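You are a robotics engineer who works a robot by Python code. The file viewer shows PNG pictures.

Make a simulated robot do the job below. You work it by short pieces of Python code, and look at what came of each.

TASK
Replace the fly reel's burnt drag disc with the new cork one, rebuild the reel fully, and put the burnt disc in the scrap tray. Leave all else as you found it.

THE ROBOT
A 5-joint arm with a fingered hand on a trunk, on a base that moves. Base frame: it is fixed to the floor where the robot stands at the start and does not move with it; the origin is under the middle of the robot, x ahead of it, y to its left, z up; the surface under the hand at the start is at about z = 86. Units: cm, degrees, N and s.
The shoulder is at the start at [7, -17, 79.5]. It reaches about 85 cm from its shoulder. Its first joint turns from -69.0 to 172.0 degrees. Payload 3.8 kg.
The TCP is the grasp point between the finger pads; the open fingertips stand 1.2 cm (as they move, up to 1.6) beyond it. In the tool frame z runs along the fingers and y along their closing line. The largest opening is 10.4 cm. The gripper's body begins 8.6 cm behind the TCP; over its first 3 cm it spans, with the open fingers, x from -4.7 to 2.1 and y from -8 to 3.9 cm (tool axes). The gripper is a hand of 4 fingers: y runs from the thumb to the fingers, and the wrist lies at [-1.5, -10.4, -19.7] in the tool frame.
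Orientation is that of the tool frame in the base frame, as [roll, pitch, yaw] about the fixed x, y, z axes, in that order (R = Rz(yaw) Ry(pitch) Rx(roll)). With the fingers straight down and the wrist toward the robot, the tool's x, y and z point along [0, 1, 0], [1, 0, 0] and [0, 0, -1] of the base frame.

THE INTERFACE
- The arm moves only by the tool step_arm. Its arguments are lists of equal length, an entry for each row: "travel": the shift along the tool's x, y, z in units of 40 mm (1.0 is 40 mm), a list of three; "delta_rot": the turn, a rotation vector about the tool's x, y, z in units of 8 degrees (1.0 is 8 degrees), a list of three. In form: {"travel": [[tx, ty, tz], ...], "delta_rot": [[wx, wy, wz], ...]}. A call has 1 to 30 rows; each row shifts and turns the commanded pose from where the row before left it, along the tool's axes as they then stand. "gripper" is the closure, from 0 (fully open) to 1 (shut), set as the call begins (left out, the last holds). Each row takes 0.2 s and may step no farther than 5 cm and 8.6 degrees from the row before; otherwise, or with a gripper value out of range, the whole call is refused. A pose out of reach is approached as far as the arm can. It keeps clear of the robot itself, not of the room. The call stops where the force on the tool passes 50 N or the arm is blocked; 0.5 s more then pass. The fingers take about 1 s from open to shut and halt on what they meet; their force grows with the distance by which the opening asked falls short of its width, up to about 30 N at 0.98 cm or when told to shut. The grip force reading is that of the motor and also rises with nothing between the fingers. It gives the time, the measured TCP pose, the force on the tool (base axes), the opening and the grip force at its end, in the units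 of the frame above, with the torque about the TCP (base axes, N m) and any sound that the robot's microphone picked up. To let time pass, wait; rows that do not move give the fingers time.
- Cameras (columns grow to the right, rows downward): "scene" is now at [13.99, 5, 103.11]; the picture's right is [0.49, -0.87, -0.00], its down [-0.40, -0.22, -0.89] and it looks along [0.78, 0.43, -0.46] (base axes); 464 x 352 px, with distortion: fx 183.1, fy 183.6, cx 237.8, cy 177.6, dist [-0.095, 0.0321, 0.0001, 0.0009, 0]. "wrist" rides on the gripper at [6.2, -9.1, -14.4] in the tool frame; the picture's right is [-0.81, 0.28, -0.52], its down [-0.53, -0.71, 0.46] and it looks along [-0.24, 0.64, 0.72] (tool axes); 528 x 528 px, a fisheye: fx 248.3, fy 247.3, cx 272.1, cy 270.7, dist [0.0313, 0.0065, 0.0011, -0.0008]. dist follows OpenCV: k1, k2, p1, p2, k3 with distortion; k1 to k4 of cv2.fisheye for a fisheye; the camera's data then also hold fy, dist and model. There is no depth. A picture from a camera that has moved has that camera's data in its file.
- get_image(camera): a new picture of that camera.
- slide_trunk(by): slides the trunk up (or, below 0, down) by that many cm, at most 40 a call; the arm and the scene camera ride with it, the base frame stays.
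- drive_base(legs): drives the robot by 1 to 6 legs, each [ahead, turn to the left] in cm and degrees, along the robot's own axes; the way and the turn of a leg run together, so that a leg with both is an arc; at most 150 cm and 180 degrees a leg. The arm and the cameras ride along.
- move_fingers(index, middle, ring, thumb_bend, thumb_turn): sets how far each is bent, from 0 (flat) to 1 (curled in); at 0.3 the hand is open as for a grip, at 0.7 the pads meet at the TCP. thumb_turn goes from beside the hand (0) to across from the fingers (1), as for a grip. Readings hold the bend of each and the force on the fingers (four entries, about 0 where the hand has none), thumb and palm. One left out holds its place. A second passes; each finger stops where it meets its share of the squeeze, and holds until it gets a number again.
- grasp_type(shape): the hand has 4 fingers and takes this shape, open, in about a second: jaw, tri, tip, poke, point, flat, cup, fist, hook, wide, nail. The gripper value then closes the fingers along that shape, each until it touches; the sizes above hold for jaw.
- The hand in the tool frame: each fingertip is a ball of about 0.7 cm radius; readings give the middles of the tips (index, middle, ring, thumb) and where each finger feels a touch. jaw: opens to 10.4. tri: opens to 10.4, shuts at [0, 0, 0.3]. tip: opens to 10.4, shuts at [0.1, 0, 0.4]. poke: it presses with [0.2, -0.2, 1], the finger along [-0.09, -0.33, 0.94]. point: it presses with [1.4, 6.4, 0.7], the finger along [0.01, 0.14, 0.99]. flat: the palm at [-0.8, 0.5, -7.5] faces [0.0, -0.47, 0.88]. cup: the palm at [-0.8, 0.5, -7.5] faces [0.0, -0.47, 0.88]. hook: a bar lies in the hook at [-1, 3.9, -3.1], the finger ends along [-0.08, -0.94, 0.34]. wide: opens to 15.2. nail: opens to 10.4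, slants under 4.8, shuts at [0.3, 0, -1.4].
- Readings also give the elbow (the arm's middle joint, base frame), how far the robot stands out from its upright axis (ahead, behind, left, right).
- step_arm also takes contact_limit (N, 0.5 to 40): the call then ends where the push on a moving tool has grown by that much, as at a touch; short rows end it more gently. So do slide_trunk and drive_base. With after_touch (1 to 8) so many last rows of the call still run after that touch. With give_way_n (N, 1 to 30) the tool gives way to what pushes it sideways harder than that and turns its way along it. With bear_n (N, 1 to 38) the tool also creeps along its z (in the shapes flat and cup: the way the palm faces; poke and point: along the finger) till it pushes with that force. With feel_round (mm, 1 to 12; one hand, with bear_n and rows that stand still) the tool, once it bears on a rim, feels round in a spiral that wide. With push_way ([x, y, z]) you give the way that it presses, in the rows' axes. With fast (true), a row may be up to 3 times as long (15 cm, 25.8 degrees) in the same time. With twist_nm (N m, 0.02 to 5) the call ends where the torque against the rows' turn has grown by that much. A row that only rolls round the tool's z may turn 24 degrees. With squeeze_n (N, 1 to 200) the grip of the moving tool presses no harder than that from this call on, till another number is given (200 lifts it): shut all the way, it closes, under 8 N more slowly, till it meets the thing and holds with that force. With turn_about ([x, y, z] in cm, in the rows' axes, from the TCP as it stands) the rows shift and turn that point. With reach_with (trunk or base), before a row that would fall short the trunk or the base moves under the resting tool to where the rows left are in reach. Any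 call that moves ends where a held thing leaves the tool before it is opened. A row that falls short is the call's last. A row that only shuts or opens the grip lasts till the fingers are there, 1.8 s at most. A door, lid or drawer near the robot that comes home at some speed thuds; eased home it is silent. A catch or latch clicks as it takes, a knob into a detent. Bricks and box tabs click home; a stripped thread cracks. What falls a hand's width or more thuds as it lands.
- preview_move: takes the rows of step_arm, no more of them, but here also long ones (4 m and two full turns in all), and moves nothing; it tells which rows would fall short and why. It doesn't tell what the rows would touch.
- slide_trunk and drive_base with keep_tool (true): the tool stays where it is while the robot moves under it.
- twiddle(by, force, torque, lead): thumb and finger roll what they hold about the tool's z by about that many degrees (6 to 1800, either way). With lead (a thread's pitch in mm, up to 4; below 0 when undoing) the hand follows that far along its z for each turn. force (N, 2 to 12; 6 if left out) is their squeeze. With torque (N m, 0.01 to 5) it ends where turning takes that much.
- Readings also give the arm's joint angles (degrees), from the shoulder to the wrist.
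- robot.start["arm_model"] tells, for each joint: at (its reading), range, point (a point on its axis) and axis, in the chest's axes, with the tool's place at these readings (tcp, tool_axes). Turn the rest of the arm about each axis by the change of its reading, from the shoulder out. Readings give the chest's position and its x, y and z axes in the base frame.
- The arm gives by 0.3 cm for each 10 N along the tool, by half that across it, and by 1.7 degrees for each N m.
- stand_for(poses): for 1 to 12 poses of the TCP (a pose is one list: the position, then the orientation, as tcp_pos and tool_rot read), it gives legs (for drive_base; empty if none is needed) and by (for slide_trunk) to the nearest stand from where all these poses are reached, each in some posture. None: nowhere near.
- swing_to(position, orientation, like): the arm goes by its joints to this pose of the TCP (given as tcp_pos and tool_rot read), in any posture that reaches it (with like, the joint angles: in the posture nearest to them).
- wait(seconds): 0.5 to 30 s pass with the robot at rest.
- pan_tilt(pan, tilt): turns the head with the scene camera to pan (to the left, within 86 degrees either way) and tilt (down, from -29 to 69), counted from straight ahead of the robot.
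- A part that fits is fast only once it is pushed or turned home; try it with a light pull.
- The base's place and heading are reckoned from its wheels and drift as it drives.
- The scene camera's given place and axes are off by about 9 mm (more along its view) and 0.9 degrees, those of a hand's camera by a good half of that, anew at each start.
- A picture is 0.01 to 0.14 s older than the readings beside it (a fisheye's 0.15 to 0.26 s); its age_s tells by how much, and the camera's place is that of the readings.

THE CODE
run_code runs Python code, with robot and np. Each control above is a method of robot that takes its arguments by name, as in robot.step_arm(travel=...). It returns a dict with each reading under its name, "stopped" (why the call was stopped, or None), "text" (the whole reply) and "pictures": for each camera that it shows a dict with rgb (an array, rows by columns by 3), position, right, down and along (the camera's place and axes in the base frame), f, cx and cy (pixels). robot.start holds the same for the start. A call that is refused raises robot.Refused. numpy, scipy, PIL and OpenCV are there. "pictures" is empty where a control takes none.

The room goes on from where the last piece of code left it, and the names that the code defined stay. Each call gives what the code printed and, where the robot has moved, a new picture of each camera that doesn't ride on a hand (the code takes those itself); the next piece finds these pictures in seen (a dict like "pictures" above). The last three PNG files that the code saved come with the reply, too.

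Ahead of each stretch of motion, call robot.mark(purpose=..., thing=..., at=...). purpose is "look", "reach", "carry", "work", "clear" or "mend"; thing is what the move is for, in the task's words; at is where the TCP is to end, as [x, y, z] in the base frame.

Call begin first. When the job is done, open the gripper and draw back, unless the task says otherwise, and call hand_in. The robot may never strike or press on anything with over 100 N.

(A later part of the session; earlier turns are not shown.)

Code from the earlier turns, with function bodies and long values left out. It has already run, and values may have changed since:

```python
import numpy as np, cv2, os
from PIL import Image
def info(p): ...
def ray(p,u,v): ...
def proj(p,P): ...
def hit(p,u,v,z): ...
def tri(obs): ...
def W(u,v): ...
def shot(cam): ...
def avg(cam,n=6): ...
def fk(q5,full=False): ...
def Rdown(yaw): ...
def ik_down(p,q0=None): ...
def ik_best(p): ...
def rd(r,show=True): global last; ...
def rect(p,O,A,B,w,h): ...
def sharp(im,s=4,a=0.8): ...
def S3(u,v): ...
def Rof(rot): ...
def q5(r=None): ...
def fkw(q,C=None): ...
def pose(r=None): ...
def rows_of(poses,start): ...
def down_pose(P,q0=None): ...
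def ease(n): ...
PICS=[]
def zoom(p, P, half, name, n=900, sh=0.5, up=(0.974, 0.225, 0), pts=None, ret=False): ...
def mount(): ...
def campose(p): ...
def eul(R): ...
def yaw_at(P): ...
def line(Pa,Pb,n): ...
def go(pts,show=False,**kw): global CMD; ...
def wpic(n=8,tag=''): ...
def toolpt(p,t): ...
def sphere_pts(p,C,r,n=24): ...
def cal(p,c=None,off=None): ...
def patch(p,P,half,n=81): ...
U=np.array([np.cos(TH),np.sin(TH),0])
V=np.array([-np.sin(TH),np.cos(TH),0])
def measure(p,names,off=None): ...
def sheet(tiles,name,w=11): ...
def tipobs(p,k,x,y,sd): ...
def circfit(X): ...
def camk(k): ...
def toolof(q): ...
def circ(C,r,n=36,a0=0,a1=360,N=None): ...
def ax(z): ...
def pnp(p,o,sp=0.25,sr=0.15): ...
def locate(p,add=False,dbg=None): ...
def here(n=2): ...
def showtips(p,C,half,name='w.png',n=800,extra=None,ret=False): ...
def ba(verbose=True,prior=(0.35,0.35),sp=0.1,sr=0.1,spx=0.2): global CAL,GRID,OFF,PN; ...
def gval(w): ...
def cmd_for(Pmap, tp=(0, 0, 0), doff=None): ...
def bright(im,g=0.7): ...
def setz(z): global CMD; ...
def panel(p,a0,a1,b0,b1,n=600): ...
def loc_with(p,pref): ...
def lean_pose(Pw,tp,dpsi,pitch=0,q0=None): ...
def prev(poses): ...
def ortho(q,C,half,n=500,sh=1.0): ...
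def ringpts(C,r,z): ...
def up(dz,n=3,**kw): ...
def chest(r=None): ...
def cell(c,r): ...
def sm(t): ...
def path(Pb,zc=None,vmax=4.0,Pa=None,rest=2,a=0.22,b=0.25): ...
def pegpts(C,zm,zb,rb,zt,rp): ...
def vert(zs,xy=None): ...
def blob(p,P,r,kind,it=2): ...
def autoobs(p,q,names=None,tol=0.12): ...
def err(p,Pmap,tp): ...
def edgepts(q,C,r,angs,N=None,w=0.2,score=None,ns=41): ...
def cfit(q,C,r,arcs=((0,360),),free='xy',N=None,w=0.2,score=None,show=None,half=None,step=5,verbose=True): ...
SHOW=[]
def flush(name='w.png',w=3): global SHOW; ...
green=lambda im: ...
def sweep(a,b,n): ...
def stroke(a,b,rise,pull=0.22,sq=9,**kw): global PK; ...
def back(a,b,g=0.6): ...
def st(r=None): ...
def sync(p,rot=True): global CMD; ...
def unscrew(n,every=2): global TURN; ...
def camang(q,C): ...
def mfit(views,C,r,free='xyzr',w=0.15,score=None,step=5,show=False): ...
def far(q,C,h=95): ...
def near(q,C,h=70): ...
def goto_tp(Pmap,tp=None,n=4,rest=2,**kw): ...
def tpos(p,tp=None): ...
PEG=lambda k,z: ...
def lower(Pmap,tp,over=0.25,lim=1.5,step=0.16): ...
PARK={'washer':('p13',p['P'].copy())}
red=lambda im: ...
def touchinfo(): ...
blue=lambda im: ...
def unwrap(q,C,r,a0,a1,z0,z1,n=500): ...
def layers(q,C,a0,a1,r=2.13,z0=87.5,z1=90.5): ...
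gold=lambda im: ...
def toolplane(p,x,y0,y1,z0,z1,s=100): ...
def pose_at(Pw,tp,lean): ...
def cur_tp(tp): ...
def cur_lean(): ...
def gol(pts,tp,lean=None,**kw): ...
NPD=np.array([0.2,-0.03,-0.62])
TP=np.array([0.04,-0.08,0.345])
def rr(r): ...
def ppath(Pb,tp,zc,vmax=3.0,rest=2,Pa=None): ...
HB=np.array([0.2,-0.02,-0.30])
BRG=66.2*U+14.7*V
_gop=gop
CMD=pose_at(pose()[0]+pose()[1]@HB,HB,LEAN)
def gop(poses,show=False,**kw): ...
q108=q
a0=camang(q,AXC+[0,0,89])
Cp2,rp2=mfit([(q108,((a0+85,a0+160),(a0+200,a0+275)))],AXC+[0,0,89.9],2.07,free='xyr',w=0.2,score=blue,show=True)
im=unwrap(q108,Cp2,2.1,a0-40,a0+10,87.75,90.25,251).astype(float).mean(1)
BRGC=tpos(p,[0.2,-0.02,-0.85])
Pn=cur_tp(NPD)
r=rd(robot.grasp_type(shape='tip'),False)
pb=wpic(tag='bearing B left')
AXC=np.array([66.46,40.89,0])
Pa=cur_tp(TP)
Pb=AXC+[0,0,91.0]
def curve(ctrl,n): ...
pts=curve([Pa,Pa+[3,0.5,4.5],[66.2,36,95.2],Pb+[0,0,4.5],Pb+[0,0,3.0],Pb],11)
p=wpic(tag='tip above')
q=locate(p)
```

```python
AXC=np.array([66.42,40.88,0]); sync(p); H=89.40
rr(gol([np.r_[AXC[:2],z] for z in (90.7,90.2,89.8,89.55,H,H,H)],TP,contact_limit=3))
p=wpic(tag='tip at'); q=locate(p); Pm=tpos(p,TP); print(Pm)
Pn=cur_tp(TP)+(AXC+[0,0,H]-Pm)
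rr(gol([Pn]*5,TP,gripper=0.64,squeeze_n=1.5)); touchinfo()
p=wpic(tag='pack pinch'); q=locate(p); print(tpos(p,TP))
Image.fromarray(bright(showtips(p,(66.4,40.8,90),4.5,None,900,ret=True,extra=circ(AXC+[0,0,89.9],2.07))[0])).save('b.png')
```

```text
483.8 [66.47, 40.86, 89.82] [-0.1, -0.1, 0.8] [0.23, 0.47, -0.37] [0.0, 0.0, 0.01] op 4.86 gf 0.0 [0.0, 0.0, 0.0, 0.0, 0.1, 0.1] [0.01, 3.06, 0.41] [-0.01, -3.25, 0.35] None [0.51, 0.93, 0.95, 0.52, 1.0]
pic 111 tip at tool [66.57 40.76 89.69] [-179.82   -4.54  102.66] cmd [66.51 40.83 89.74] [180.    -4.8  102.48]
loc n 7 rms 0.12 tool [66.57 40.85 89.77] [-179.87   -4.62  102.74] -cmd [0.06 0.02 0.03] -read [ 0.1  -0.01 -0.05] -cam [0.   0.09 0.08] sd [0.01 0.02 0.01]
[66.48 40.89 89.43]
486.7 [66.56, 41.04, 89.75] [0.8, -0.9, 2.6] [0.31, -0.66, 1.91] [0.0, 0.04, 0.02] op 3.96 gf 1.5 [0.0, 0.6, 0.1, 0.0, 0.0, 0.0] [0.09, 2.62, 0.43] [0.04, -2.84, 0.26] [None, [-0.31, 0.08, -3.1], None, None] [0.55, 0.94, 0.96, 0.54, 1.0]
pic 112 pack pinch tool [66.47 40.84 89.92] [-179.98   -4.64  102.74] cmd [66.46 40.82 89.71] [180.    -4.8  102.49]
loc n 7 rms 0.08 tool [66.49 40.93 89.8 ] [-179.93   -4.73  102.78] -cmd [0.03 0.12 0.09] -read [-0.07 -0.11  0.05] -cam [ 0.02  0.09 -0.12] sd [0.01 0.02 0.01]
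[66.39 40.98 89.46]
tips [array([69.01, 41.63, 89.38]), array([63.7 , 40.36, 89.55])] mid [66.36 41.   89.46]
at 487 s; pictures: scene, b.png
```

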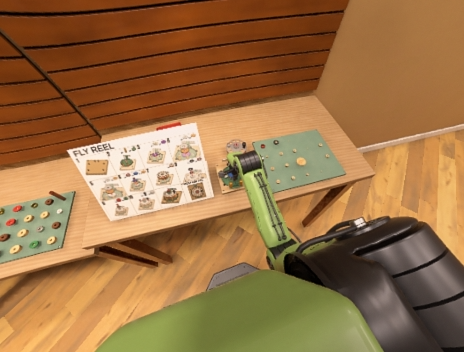

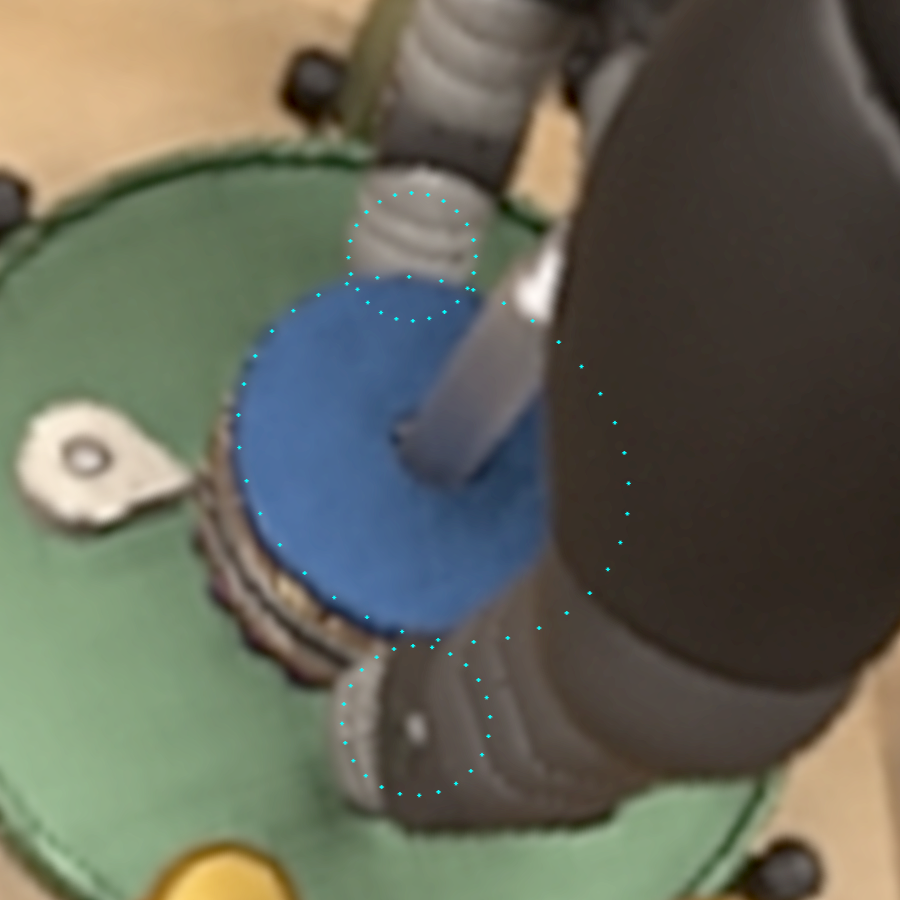

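```python
for i in range(3): rr(rd(robot.wait(seconds=0.5),False))
p=wpic(tag='pack pinch 2'); q=locate(p); print(tpos(p,TP))
Image.fromarray(bright(showtips(p,(66.4,40.8,90),4.5,None,900,ret=True,extra=circ(AXC+[0,0,89.9],2.07))[0])).save('b.png')
s=avg('scene'); print(s['position'])
Image.fromarray(bright(zoom(s,(66.4,40.8,93),12,None,900,ret=True,up=(0,0,1))[0])).save('a.png')
```

```text
487.2 [66.57, 41.03, 89.72] [0.5, -1.2, 1.6] [0.19, -0.77, 2.06] [0.07, 0.06, 0.02] op 3.86 gf 1.7 [0.0, 0.9, 0.0, 0.1, 0.0, 0.0] [0.01, 2.64, 0.43] [0.04, -2.84, 0.26] [None, [-0.24, -0.04, -3.14], None, None] [0.54, 0.95, 0.97, 0.54, 1.0]
487.7 [66.51, 40.9, 89.83] [0.0, -1.3, 2.1] [0.59, -0.62, 2.01] [0.01, 0.01, -0.02] op 3.78 gf 1.5 [0.0, 0.9, 0.0, 0.0, 0.0, 0.1] [0.14, 2.57, 0.39] [0.04, -2.84, 0.26] [None, [-0.29, -0.03, -3.21], None, None] [0.55, 0.95, 0.97, 0.54, 1.0]
488.2 [66.51, 40.9, 89.82] [1.1, -0.8, 0.6] [0.47, -0.69, 1.47] [-0.02, 0.02, -0.01] op 3.78 gf 1.3 [0.2, 1.0, 0.0, 0.0, 0.2, 0.0] [0.14, 2.57, 0.39] [0.04, -2.84, 0.26] [None, [-0.36, -0.02, -3.19], None, None] [0.55, 0.95, 0.97, 0.54, 1.0]
pic 113 pack pinch 2 tool [66.51 40.86 89.68] [-179.79   -4.58  102.73] cmd [66.46 40.82 89.71] [180.    -4.8  102.49]
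loc n 7 rms 0.11 tool [66.5  40.93 89.72] [-179.82   -4.72  102.78] -cmd [0.04 0.11 0.01] -read [-0.01  0.03 -0.1 ] -cam [-0.02  0.07  0.03] sd [0.01 0.02 0.01]
[66.4  40.98 89.38]
tips [array([68.96, 41.67, 89.33]), array([63.71, 40.36, 89.47])] mid [66.34 41.01 89.4 ]
noise 0.6589410148284082
[ 24.8   39.65 153.15]
at 488 s; pictures: scene, b.png, a.png
```

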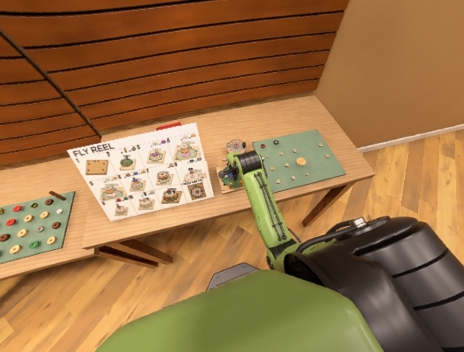

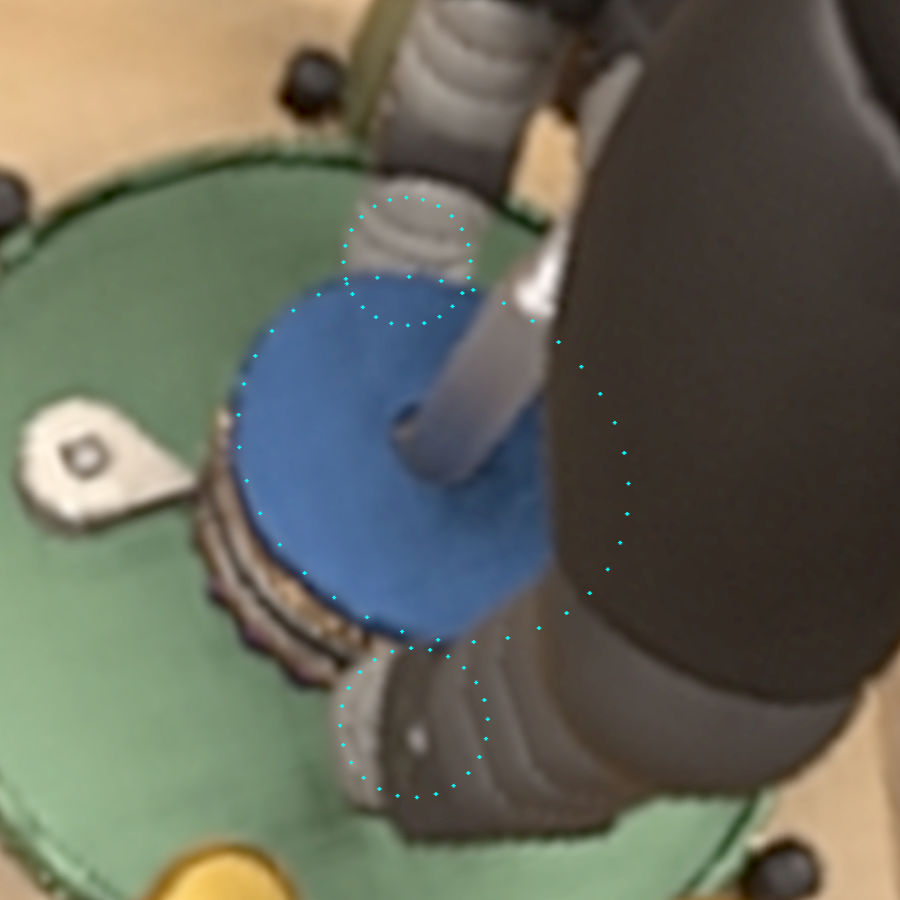

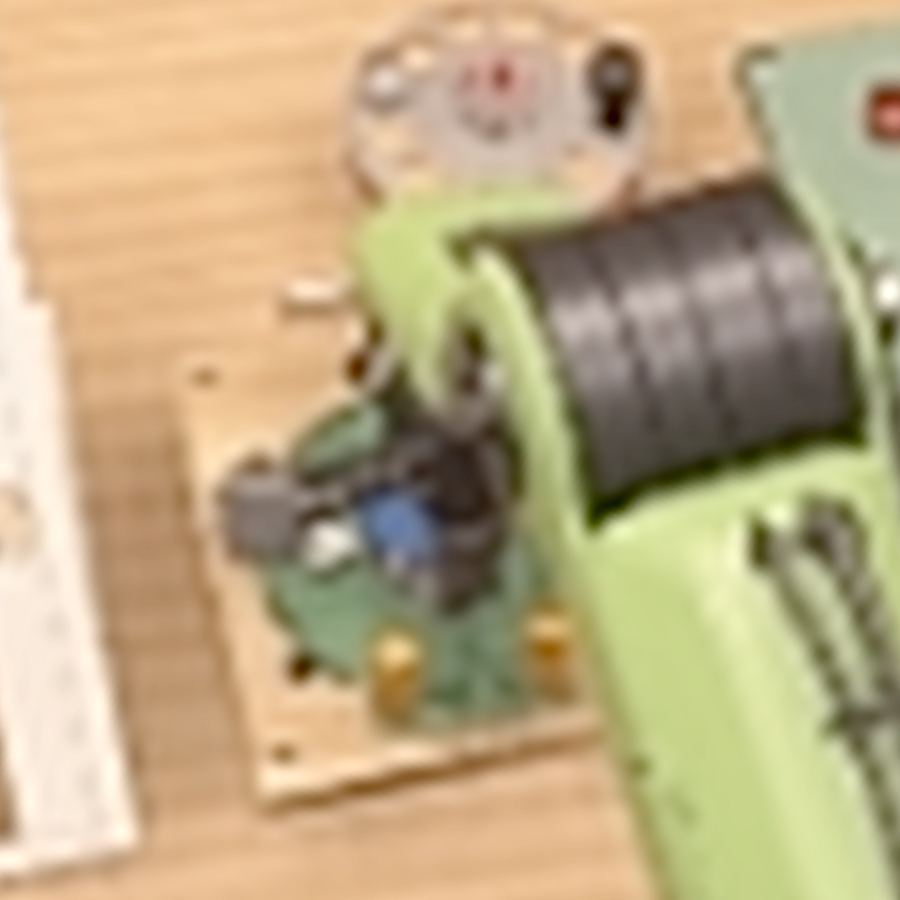

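```python
robot.mark(purpose="reach",thing="pressure plate",at=[66.5,40.75,90.25])
rr(gop([CMD]*2,gripper=0.57))
p=wpic(tag='reopened'); q=locate(p); sync(p)
T=np.array([66.41,40.85,89.9])
rr(gol([T-[0,0,0.2],T,T,T],TP))
p=wpic(tag='at plate'); q=locate(p); Pm=tpos(p,TP); print(Pm)
Pn=cur_tp(TP)+(T-Pm)*0.8
rr(gol([Pn]*4,TP,gripper=0.65,squeeze_n=1.5)); touchinfo()
p=wpic(tag='plate pinch'); q=locate(p); print(tpos(p,TP))
Image.fromarray(bright(showtips(p,(66.4,40.8,90),4.5,None,900,ret=True,extra=circ(AXC+[0,0,89.9],2.07))[0])).save('b.png')
```

```text
489.4 [66.57, 40.82, 89.66] [0.8, -0.5, -0.8] [0.51, -0.37, 0.75] [0.01, 0.0, -0.03] op 4.5 gf 0.1 [0.0, 0.2, 0.0, 0.0, 0.0, 0.1] [-0.02, 3.02, 0.51] [-0.05, -2.99, 0.24] None [0.52, 0.93, 0.95, 0.52, 1.0]
pic 114 reopened tool [66.49 40.9  89.7 ] [-179.91   -4.56  102.69] cmd [66.46 40.82 89.71] [180.    -4.8  102.49]
loc n 7 rms 0.09 tool [66.48 40.93 89.65] [-179.84   -4.69  102.76] -cmd [ 0.02  0.11 -0.06] -read [-0.09  0.11 -0.01] -cam [-0.01  0.03 -0.05] sd [0.01 0.02 0.01]
490.6 [66.6, 40.77, 90.32] [-0.5, -1.4, 0.3] [-0.32, -0.08, 0.03] [0.0, 0.0, 0.0] op 4.52 gf 0.0 [0.0, 0.0, 0.1, 0.1, 0.0, 0.0] [-0.02, 3.02, 0.51] [-0.05, -2.99, 0.24] None [0.52, 0.93, 0.95, 0.52, 1.0]
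pic 115 at plate tool [66.55 40.71 90.27] [179.96  -4.91 102.1 ] cmd [66.5  40.8  90.24] [180.    -4.8  102.43]
loc n 7 rms 0.12 tool [66.51 40.79 90.23] [179.94  -5.01 102.12] -cmd [ 0.   -0.01 -0.01] -read [-0.09  0.02 -0.09] -cam [-0.05  0.08 -0.05] sd [0.01 0.02 0.01]
[66.41 40.84 89.89]
492.8 [66.59, 40.76, 90.27] [0.4, 0.6, 1.2] [-0.04, -0.28, 1.74] [-0.03, 0.05, 0.05] op 3.61 gf 0.2 [0.1, 0.1, 0.0, 0.1, 0.1, 0.0] [0.01, 2.47, 0.35] [0.04, -2.58, 0.32] None [0.55, 0.94, 0.96, 0.56, 1.0]
pic 116 plate pinch tool [66.51 40.77 90.21] [179.92  -4.89 102.03] cmd [66.5  40.81 90.25] [180.    -4.8  102.44]
loc n 7 rms 0.10 tool [66.49 40.77 90.2 ] [179.93  -4.97 102.11] -cmd [-0.01 -0.04 -0.05] -read [-0.1   0.01 -0.07] -cam [-0.02 -0.   -0.01] sd [0.01 0.02 0.01]
[66.4  40.82 89.86]
tips [array([68.9 , 41.33, 89.85]), array([63.96, 40.29, 89.88])] mid [66.43 40.81 89.87]
at 493 s; pictures: scene, b.png
```

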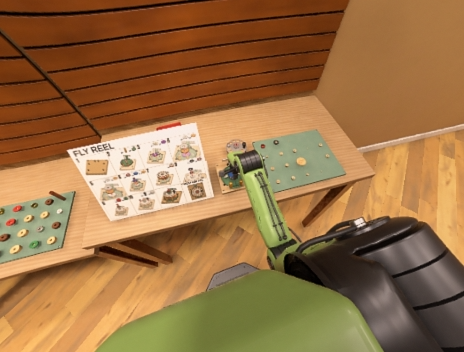

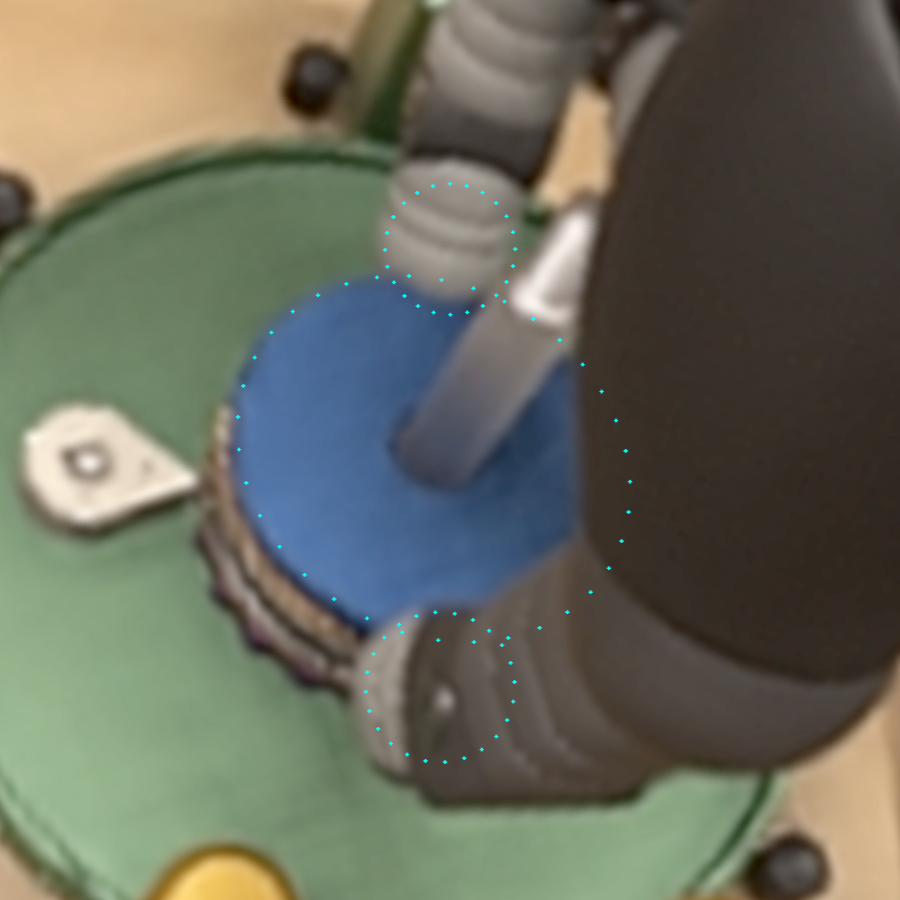

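```python
Pn=cur_tp(TP)+[0,0.02,0.28]
rr(gol([Pn]*3,TP,gripper=0.585))
rr(gol([Pn]*3,TP,gripper=0.66,squeeze_n=1.5)); touchinfo()
rr(rd(robot.wait(seconds=0.5),False))
p=wpic(tag='plate pinch'); q=locate(p); print(tpos(p,TP))
Image.fromarray(bright(showtips(p,(66.4,40.8,90),4.5,None,900,ret=True,extra=circ(AXC+[0,0,89.9],2.07))[0])).save('b.png')
```

```text
494.5 [66.57, 40.74, 90.61] [0.0, 0.5, -0.5] [-0.07, 0.09, 0.26] [0.04, 0.0, 0.01] op 4.2 gf 0.0 [0.1, 0.0, 0.2, 0.1, 0.0, 0.0] [-0.02, 2.98, 0.38] [-0.05, -2.85, 0.27] None [0.53, 0.93, 0.95, 0.54, 1.0]
496.7 [66.59, 40.73, 90.58] [0.0, -0.4, 0.7] [0.07, -0.17, 0.82] [-0.02, -0.01, 0.0] op 3.3 gf 0.5 [0.2, 0.0, 0.0, 0.0, 0.0, 0.0] [0.04, 2.35, 0.36] [0.03, -2.66, 0.29] None [0.56, 0.94, 0.96, 0.57, 1.0]
497.2 [66.59, 40.72, 90.61] [0.6, -0.5, 1.9] [0.06, 0.01, 1.78] [-0.03, 0.03, -0.02] op 3.3 gf 0.5 [0.1, 0.0, 0.0, 0.1, 0.0, 0.0] [0.04, 2.35, 0.36] [0.03, -2.66, 0.29] None [0.56, 0.94, 0.96, 0.57, 1.0]
pic 117 plate pinch tool [66.51 40.76 90.4 ] [-179.95   -4.91  101.96] cmd [66.5  40.83 90.53] [180.    -4.8  102.47]
loc n 7 rms 0.09 tool [66.51 40.74 90.55] [179.94  -4.94 102.09] -cmd [ 0.01 -0.09  0.02] -read [-0.08  0.02 -0.06] -cam [ 0.   -0.02  0.15] sd [0.01 0.02 0.01]
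[66.42 40.79 90.21]
tips [array([68.79, 41.3 , 90.2 ]), array([63.9 , 40.24, 90.26])] mid [66.35 40.77 90.23]
at 497 s; pictures: scene, b.png
```

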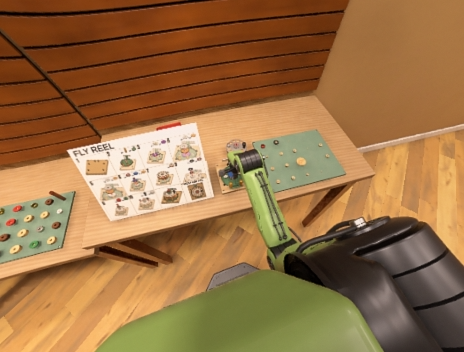

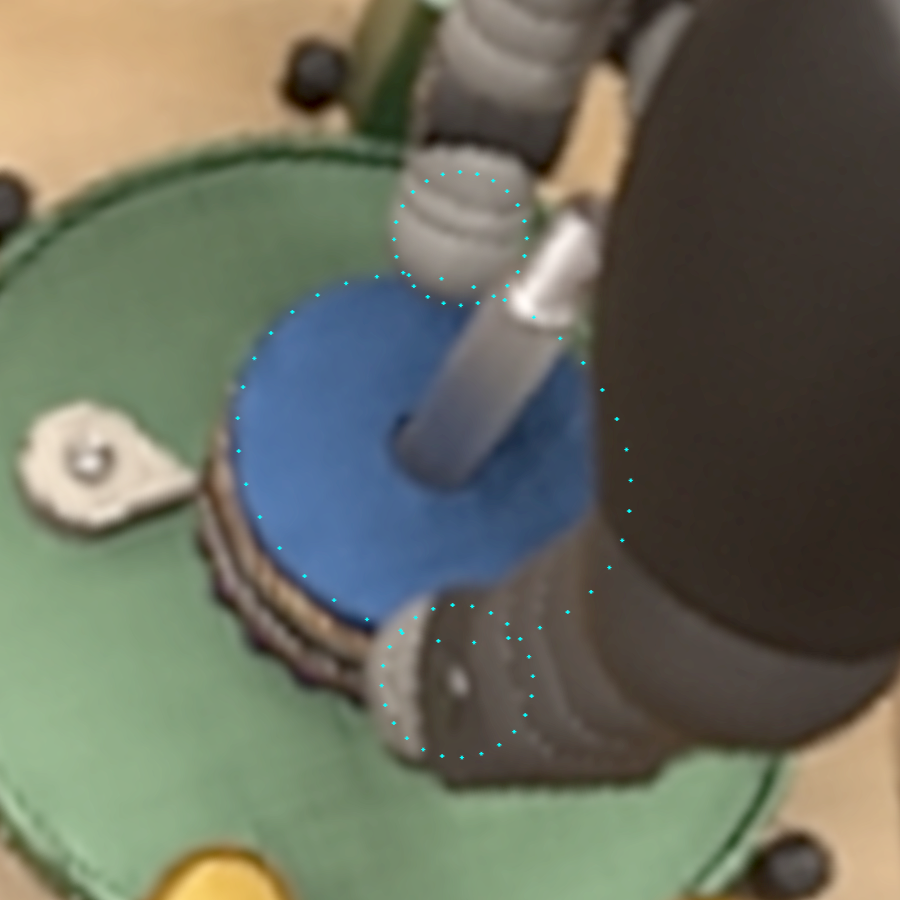

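```python
Pn=cur_tp(TP)
rr(gol([Pn+[0,0,dz] for dz in (0.05,0.3,1.1,2.1,2.8)],TP,gripper=0.54))
r=rd(robot.grasp_type(shape='nail'),False)
pa=wpic(tag='risen 3'); qa=locate(pa); sync(pa)
Pn=cur_tp(NPD); print(Pn)
T=np.array([66.41,40.86,89.66])
r=gol([np.r_[T[:2],z] for z in (Pn[2],Pn[2]-0.4,92.8,91.8,90.9,90.4,90.2,90.15,90.15,90.15)],NPD,gripper=0.575,contact_limit=3); rr(r)
p=wpic(tag='nail above plate'); q=locate(p); print(tpos(p,NPD))
Cp,rp,_=cfit(q,AXC+[0,0,89.9],2.06,arcs=((25,100),(290,345)),free='xy',w=0.25,score=blue)
Ch,rh,_=cfit(q,AXC+[0,0,89.9],0.5,arcs=((70,230),),free='xy',w=0.15,score=lambda im:-blue(im))
Image.fromarray(bright(showtips(p,(66.4,40.8,90),4.5,None,900,ret=True,extra=circ(Cp,2.07))[0])).save('b.png')
```

```text
499.3 [66.46, 40.65, 93.23] [-0.3, -0.1, 0.3] None [-0.04, -0.03, 0.01] op 4.56 gf 0.0 [0.0, 0.1, 0.0, 0.0, 0.2, 0.0] [0.03, 2.96, 0.41] [-0.01, -3.02, 0.27] None [0.51, 0.93, 0.95, 0.52, 1.0]
pic 118 risen 3 tool [66.59 40.69 93.28] [179.96  -4.79 102.01] cmd [66.5  40.83 93.33] [180.    -4.8  102.45]
loc n 9 rms 0.08 tool [66.5  40.76 93.28] [179.95  -4.92 102.08] -cmd [-0.   -0.07 -0.06] -read [0.02 0.11 0.07] -cam [-0.09  0.07 -0.  ] sd [0.02 0.02 0.01]
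[66.44 40.9  93.91]
504.6 [66.59, 40.51, 89.66] [-0.2, -0.1, 0.6] [-0.02, -0.12, -0.27] [0.0, -0.03, -0.01] op 4.42 gf 0.0 [0.1, 0.0, 0.0, 0.0, 0.1, 0.0] [0.09, 2.99, -1.4] [0.06, -3.15, -1.43] None [0.62, 0.93, 0.95, 0.4, 1.0]
pic 119 nail above plate tool [66.56 40.67 89.64] [-179.96   -4.94  102.06] cmd [66.47 40.72 89.52] [180.    -4.8  102.32]
loc n 5 rms 0.11 tool [66.55 40.76 89.51] [-179.92   -4.97  102.07] -cmd [ 0.08  0.04 -0.01] -read [-0.04  0.25 -0.15] -cam [-0.01  0.09 -0.13] sd [0.04 0.03 0.02]
[66.49 40.89 90.14]
circle [66.43 40.91 89.9 ] r 2.060 tilt [0. 0.] inl 20/26 rms 0.021
circle [66.44 40.88 89.9 ] r 0.500 tilt [0. 0.] inl 32/32 rms 0.019
tips [array([69.48, 41.35, 90.91]), array([63.48, 40.04, 90.94])] mid [66.48 40.7  90.93]
at 505 s; pictures: scene, b.png
```

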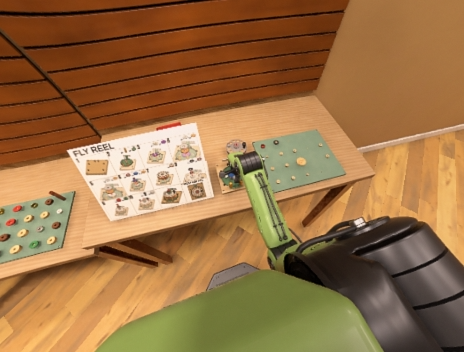

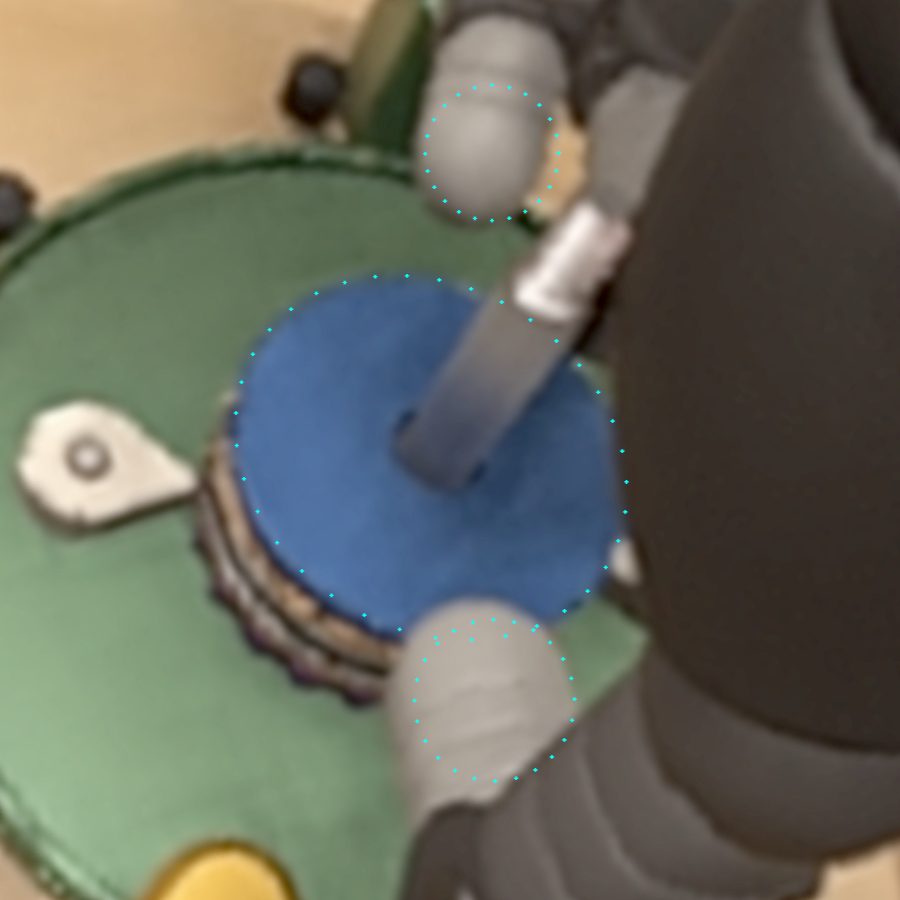

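```python
NPD=np.array([0.13,-0.06,-0.62])
sync(p); T=np.array([66.43,40.89,89.62])-0.04*U
rr(gol([np.r_[T[:2],z] for z in (89.95,89.75,T[2],T[2],T[2])],NPD,contact_limit=2.5))
p=wpic(tag='nail at plate'); q=locate(p); Pm=tpos(p,NPD); print(Pm)
Pn=cur_tp(NPD)+(T-Pm)*0.7
rr(gol([Pn]*4,NPD,gripper=0.67,squeeze_n=1.5)); touchinfo()
rr(rd(robot.wait(seconds=0.5),False))
p=wpic(tag='plate nail pinch'); q=locate(p); print(tpos(p,NPD))
Image.fromarray(bright(showtips(p,(66.4,40.8,90),4.5,None,900,ret=True,extra=circ(Cp,2.07))[0])).save('b.png')
```

```text
505.8 [66.38, 40.67, 89.04] [0.6, -0.4, 0.2] [-0.42, -0.5, 0.43] [0.0, -0.07, 0.03] op 4.36 gf 0.1 [0.8, 0.0, 0.0, 0.1, 0.0, 0.1] [0.13, 2.89, -1.43] [0.06, -3.15, -1.43] [[-0.04, 5.1, -1.68], None, None, None] [0.62, 0.93, 0.95, 0.4, 1.0]
pic 120 nail at plate tool [66.31 40.83 89.23] [179.92  -4.7  102.47] cmd [66.47 40.82 88.99] [180.    -4.8  102.49]
loc n 5 rms 0.09 tool [66.43 40.76 89.1 ] [179.94  -4.76 102.44] -cmd [-0.04 -0.05  0.11] -read [0.05 0.09 0.06] -cam [ 0.12 -0.06 -0.13] sd [0.04 0.03 0.02]
[66.35 40.83 89.73]
507.1 [66.64, 40.75, 89.05] [0.2, 1.1, 0.5] [0.13, -0.08, -0.22] [-0.02, 0.01, 0.02] op 3.72 gf 1.3 [0.8, 0.1, 0.0, 0.0, 0.8, 0.1] [0.19, 2.58, -1.37] [0.09, -2.59, -1.45] [[0.13, 2.11, -0.99], None, None, [0.01, -2.04, -0.89]] [0.67, 0.94, 0.96, 0.45, 1.0]
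touch width 4.15 mid [ 0.07  0.03 -0.94]
507.6 [66.64, 40.76, 89.1] [0.6, -0.4, 1.5] [-0.31, 0.02, 0.52] [-0.01, 0.0, 0.0] op 3.64 gf 1.9 [0.2, 0.1, 0.0, 0.0, 0.3, 0.1] [0.22, 2.52, -1.4] [0.09, -2.59, -1.45] None [0.67, 0.95, 0.97, 0.46, 1.0]
pic 121 plate nail pinch tool [66.43 40.93 89.06] [179.85  -4.54 102.74] cmd [66.49 40.86 88.91] [-180.     -4.8   102.54]
loc n 5 rms 0.09 tool [66.52 40.82 88.95] [179.9   -4.57 102.79] -cmd [ 0.02 -0.04  0.03] -read [-0.12  0.06 -0.15] -cam [ 0.09 -0.11 -0.12] sd [0.04 0.03 0.02]
[66.44 40.88 89.57]
tips [array([68.95, 41.48, 90.36]), array([63.99, 40.22, 90.39])] mid [66.47 40.85 90.38]
at 508 s; pictures: scene, b.png
```

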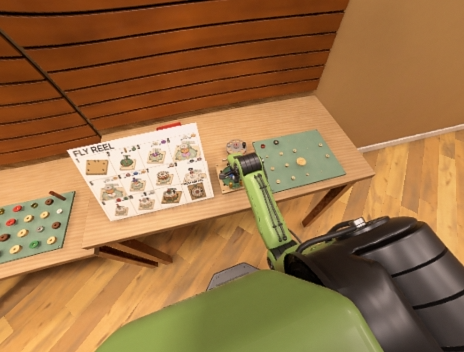

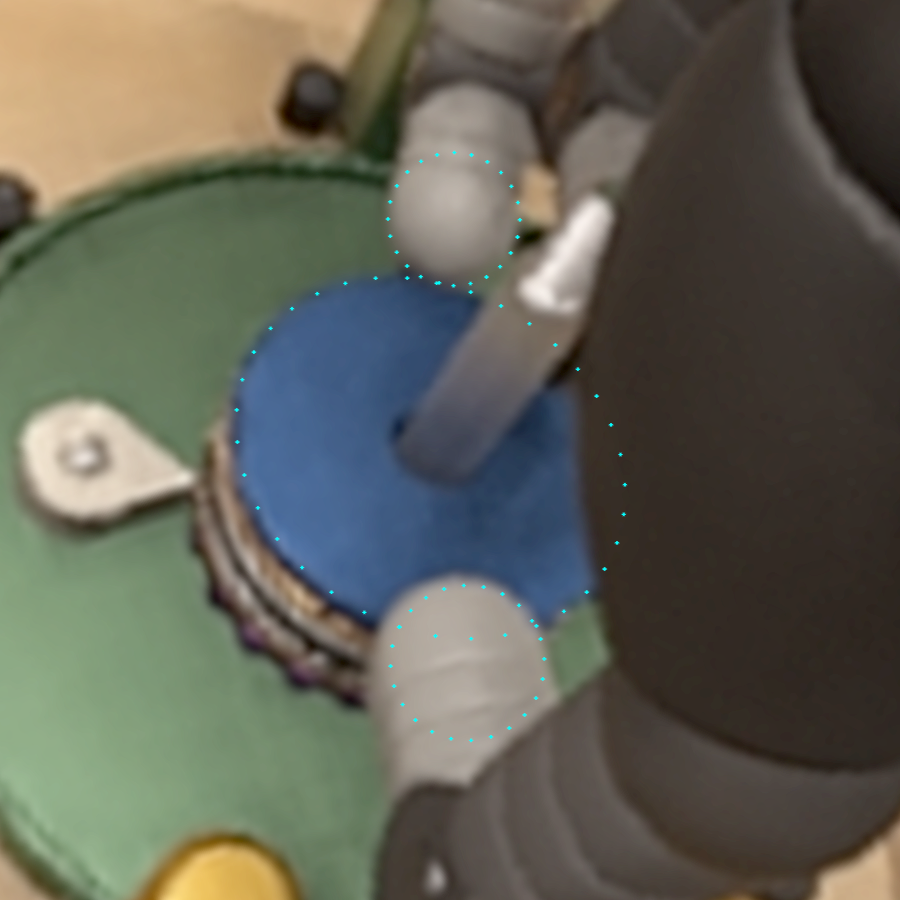

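```python
robot.mark(purpose="carry",thing="pressure plate",at=[66.5,40.8,94.5])
Pn=cur_tp(NPD)
rr(gol([Pn+[0,0,dz] for dz in (0.08,0.16,0.26,0.4,0.6,0.8,0.8,0.8)],NPD)); touchinfo()
p=wpic(tag='plate lifting'); q=locate(p); print(tpos(p,NPD))
Image.fromarray(bright(showtips(p,(66.4,40.8,90),4.5,None,900,ret=True,extra=circ(Cp,2.07))[0])).save('b.png')
```

```text
509.1 [66.54, 40.77, 89.45] [0.1, 0.3, -0.6] None [0.01, -0.02, -0.01] op 3.5 gf 0.0 [0.1, 0.0, 0.0, 0.0, 0.1, 0.0] [0.22, 2.52, -1.4] [0.26, -2.52, -1.45] None [0.68, 0.93, 0.95, 0.48, 1.0]
pic 122 plate lifting tool [66.55 40.77 89.41] [179.83  -4.45 102.78] cmd [66.49 40.86 89.71] [180.    -4.8  102.54]
loc n 6 rms 0.08 tool [66.49 40.78 89.37] [179.92  -4.51 102.76] -cmd [ 0.   -0.07 -0.34] -read [-0.05  0.01 -0.08] -cam [-0.06  0.01 -0.03] sd [0.03 0.03 0.02]
[66.42 40.85 90.  ]
tips [array([68.93, 41.45, 90.79]), array([64.  , 40.37, 90.84])] mid [66.46 40.91 90.81]
at 509 s; pictures: scene, b.png
```

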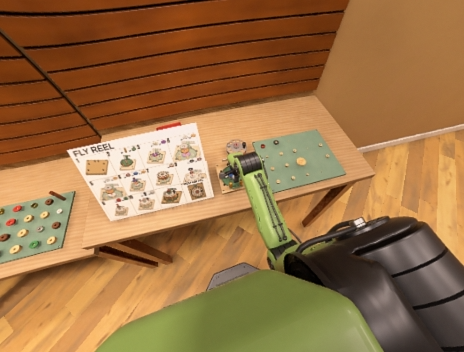

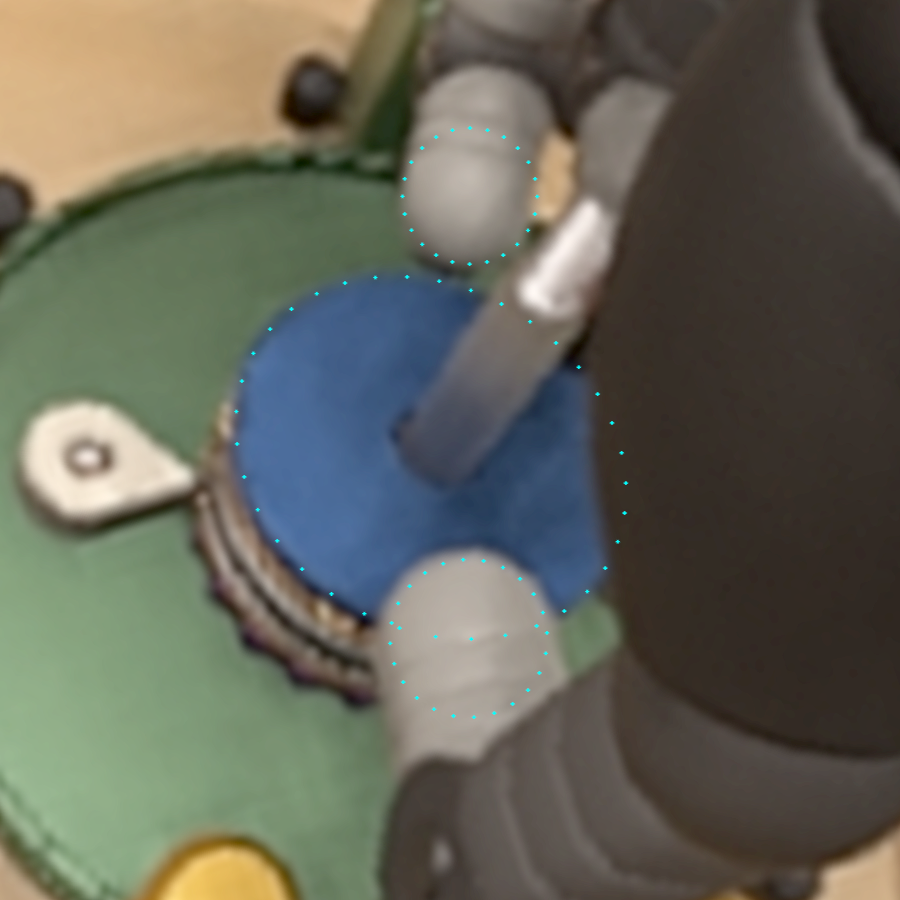

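```python
robot.mark(purpose="reach",thing="pressure plate",at=[66.5,40.8,89.0])
sync(p); T=np.array([66.43,40.89,89.64])-0.06*U
rr(gol([np.r_[T[:2],z] for z in (90.0,90.0,89.8,T[2],T[2],T[2])],NPD,gripper=0.6))
p=wpic(tag='nail at plate'); q=locate(p); Pm=tpos(p,NPD); print(Pm)
Pn=cur_tp(NPD)+(T-Pm)*0.7
rr(gol([Pn]*3,NPD,gripper=0.72,squeeze_n=2)); touchinfo()
for i in range(2): rr(rd(robot.wait(seconds=0.5),False))
p=wpic(tag='plate nail pinch'); q=locate(p); print(tpos(p,NPD))
Image.fromarray(bright(showtips(p,(66.4,40.8,90),4.5,None,900,ret=True,extra=circ(Cp,2.07))[0])).save('b.png')
```

```text
510.9 [66.35, 40.86, 88.97] [0.9, 1.2, 0.5] [0.01, -0.16, -0.21] [0.04, 0.01, 0.01] op 4.21 gf 0.2 [0.1, 0.6, 0.0, 0.1, 0.0, 0.1] [0.1, 2.85, -1.36] [0.18, -2.96, -1.5] [None, [-0.28, 0.16, -2.93], None, None] [0.63, 0.93, 0.95, 0.42, 1.0]
pic 123 nail at plate tool [66.34 40.83 88.99] [179.86  -4.89 102.61] cmd [66.45 40.81 89.01] [180.   -4.8 102.5]
loc n 5 rms 0.07 tool [66.41 40.83 88.99] [179.93  -4.85 102.48] -cmd [-0.03  0.01 -0.02] -read [ 0.06 -0.03  0.02] -cam [ 0.08 -0.   -0.  ] sd [0.04 0.03 0.02]
[66.34 40.89 89.62]
512.1 [66.44, 40.8, 89.05] [1.3, -1.7, -0.1] [1.1, -0.18, 0.86] [0.04, -0.02, -0.01] op 3.52 gf 2.1 [0.0, 0.9, 0.1, 0.1, 0.0, 0.0] [0.15, 2.55, -1.2] [0.21, -2.68, -1.48] [None, [-0.35, 0.0, -3.32], None, None] [0.67, 0.95, 0.97, 0.46, 1.0]
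512.6 [66.43, 40.8, 89.04] [1.6, -0.4, 1.2] [1.19, -0.29, 1.08] [0.05, 0.02, 0.01] op 3.52 gf 1.9 [0.1, 1.1, 0.1, 0.0, 0.1, 0.0] [0.15, 2.55, -1.2] [0.12, -2.57, -1.49] [None, [-0.36, 0.05, -3.34], None, None] [0.67, 0.95, 0.97, 0.46, 1.0]
513.1 [66.43, 40.81, 89.04] [2.4, -0.9, 1.6] [1.17, -0.81, 0.95] [0.0, 0.01, 0.0] op 3.52 gf 2.0 [0.0, 1.0, 0.0, 0.0, 0.0, 0.1] [0.15, 2.55, -1.2] [0.12, -2.57, -1.49] [None, [-0.38, -0.04, -3.23], None, None] [0.67, 0.95, 0.97, 0.46, 1.0]
pic 124 plate nail pinch tool [66.53 40.96 88.99] [179.96  -4.89 102.43] cmd [66.47 40.8  89.03] [-180.     -4.8   102.47]
loc n 5 rms 0.12 tool [66.45 40.93 89.02] [179.97  -4.92 102.51] -cmd [-0.02  0.12 -0.01] -read [ 0.02  0.12 -0.02] -cam [-0.08 -0.04  0.03] sd [0.04 0.03 0.02]
[66.38 40.99 89.65]
tips [array([68.93, 41.52, 90.23]), array([63.95, 40.36, 90.51])] mid [66.44 40.94 90.37]
at 513 s; pictures: scene, b.png
```

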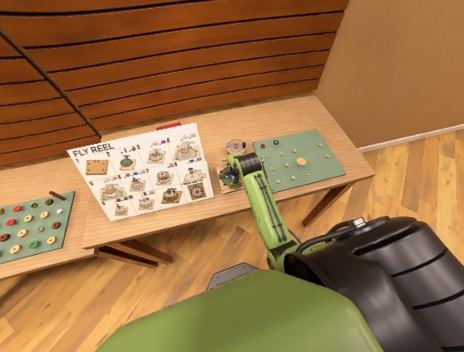

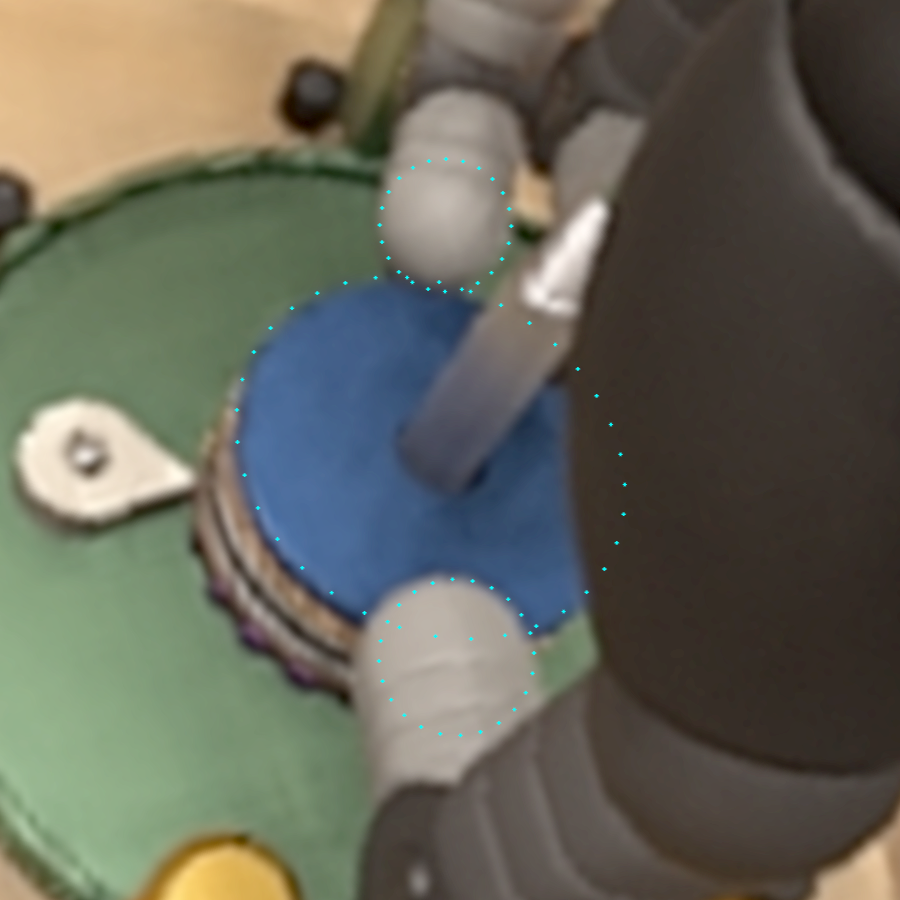

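```python
robot.mark(purpose="carry",thing="pressure plate",at=[66.5,40.8,94.5])
Pn=cur_tp(NPD)-0.1*V
rr(gol([Pn+[0,0,dz] for dz in (0.0,0.08,0.18,0.3,0.45,0.6,0.6,0.6)],NPD)); touchinfo(); print(last['stopped'])
p=wpic(tag='plate lifting'); q=locate(p); print(tpos(p,NPD))
Image.fromarray(bright(showtips(p,(66.4,40.8,90),4.5,None,900,ret=True,extra=circ(Cp,2.07))[0])).save('b.png')
```

```text
514.7 [66.48, 40.62, 89.29] [1.0, -0.5, -0.6] None [0.03, -0.01, 0.0] op 2.93 gf 1.5 [0.1, 0.1, 0.1, 0.0, 0.0, 0.1] [0.17, 2.02, -1.42] [0.22, -2.39, -1.51] None [0.71, 0.95, 0.97, 0.5, 1.0]
stopped in row 6: the held thing left the tool; the commanded pose is now the measured one
pic 125 plate lifting tool [66.44 40.73 89.28] [179.93  -4.72 102.49] cmd [66.49 40.71 89.63] [-180.     -4.8   102.28]
loc n 5 rms 0.08 tool [66.46 40.8  89.31] [179.96  -4.79 102.44] -cmd [-0.04  0.1  -0.32] -read [-0.02  0.18  0.02] -cam [0.01 0.07 0.03] sd [0.04 0.03 0.02]
[66.38 40.87 89.93]
tips [array([68.42, 41.29, 90.74]), array([64.1 , 40.38, 90.83])] mid [66.26 40.83 90.78]
at 515 s; pictures: scene, b.png
```

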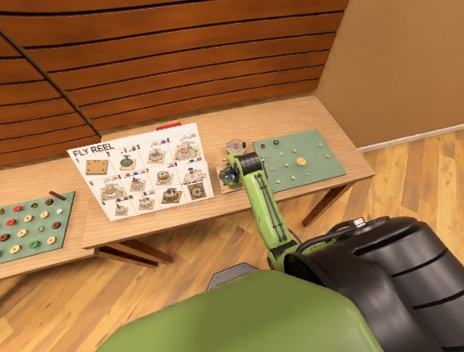

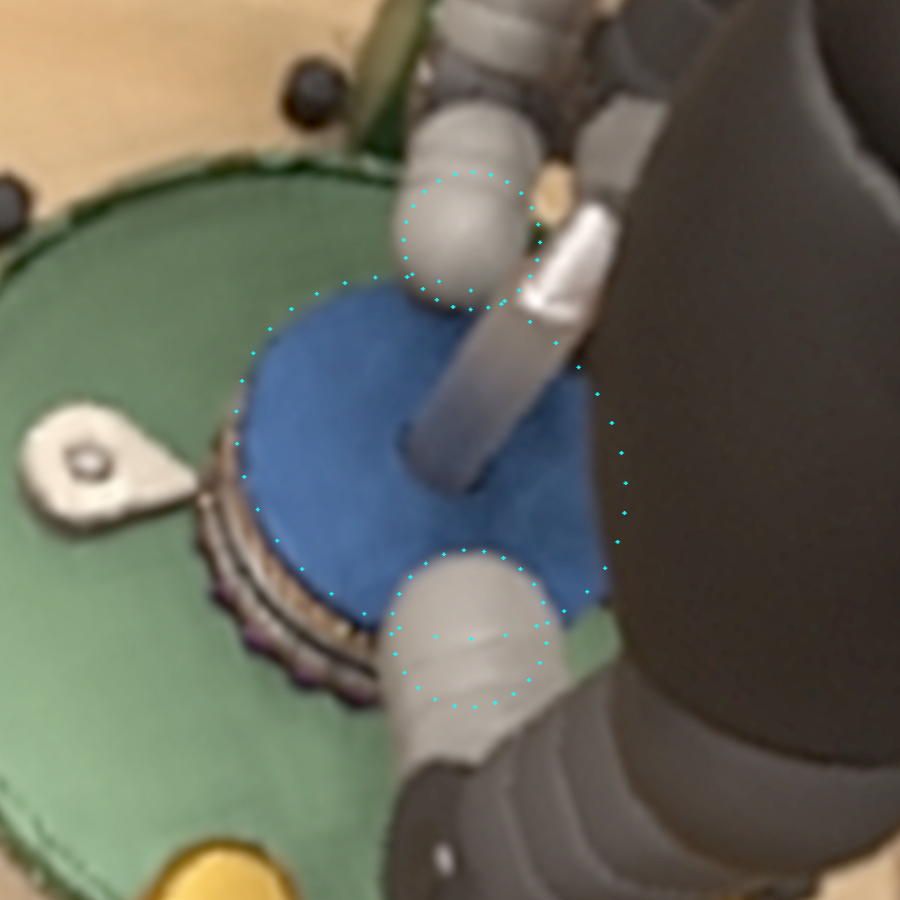

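```python
robot.mark(purpose="mend",thing="pressure plate",at=[66.46,40.75,89.1])
sync(p); Pn=cur_tp(NPD)-0.05*V
for dz in (-0.12,-0.27):
    rr(gol([Pn+[0,0,dz]]*4,NPD)); p=wpic(tag='touch top'); q=locate(p); print(tpos(p,NPD))
Image.fromarray(bright(showtips(p,(66.4,40.8,90),4.5,None,900,ret=True,extra=circ(Cp,2.07))[0])).save('b.png')
```

```text
515.6 [66.45, 40.85, 89.19] [-0.8, 0.5, 1.3] [-0.36, 0.17, 0.37] [-0.02, -0.02, -0.01] op 2.99 gf 0.0 [0.2, 0.1, 0.1, 0.0, 0.1, 0.1] [0.21, 2.26, -1.39] [0.18, -2.31, -1.44] None [0.71, 0.93, 0.95, 0.5, 1.0]
pic 126 touch top tool [66.43 40.79 89.29] [179.81  -4.74 102.45] cmd [66.47 40.76 89.19] [180.    -4.8  102.38]
loc n 5 rms 0.10 tool [66.44 40.8  89.2 ] [179.92  -4.78 102.44] -cmd [-0.02  0.04  0.01] -read [-0.01 -0.05  0.01] -cam [ 0.01  0.   -0.1 ] sd [0.04 0.03 0.02]
[66.37 40.86 89.83]
517.0 [66.44, 40.84, 89.18] [0.6, -0.1, 3.7] [0.26, -0.14, 2.16] [0.02, 0.01, 0.0] op 2.85 gf 0.0 [2.2, 0.1, 0.1, 0.0, 2.0, 0.1] [0.22, 2.23, -1.32] [0.17, -2.15, -1.51] [[0.48, 1.91, -0.71], None, None, [-0.02, -1.96, -0.68]] [0.7, 0.93, 0.95, 0.5, 1.0]
pic 127 touch top tool [66.42 40.78 89.29] [179.77  -4.73 102.44] cmd [66.47 40.76 89.04] [180.    -4.8  102.38]
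loc n 5 rms 0.10 tool [66.44 40.79 89.18] [179.87  -4.78 102.44] -cmd [-0.03  0.03  0.15] -read [ 0.   -0.05  0.  ] -cam [ 0.02  0.   -0.11] sd [0.04 0.03 0.02]
[66.36 40.85 89.81]
tips [array([68.59, 41.37, 90.52]), array([64.33, 40.37, 90.7 ])] mid [66.46 40.87 90.61]
at 517 s; pictures: scene, b.png
```

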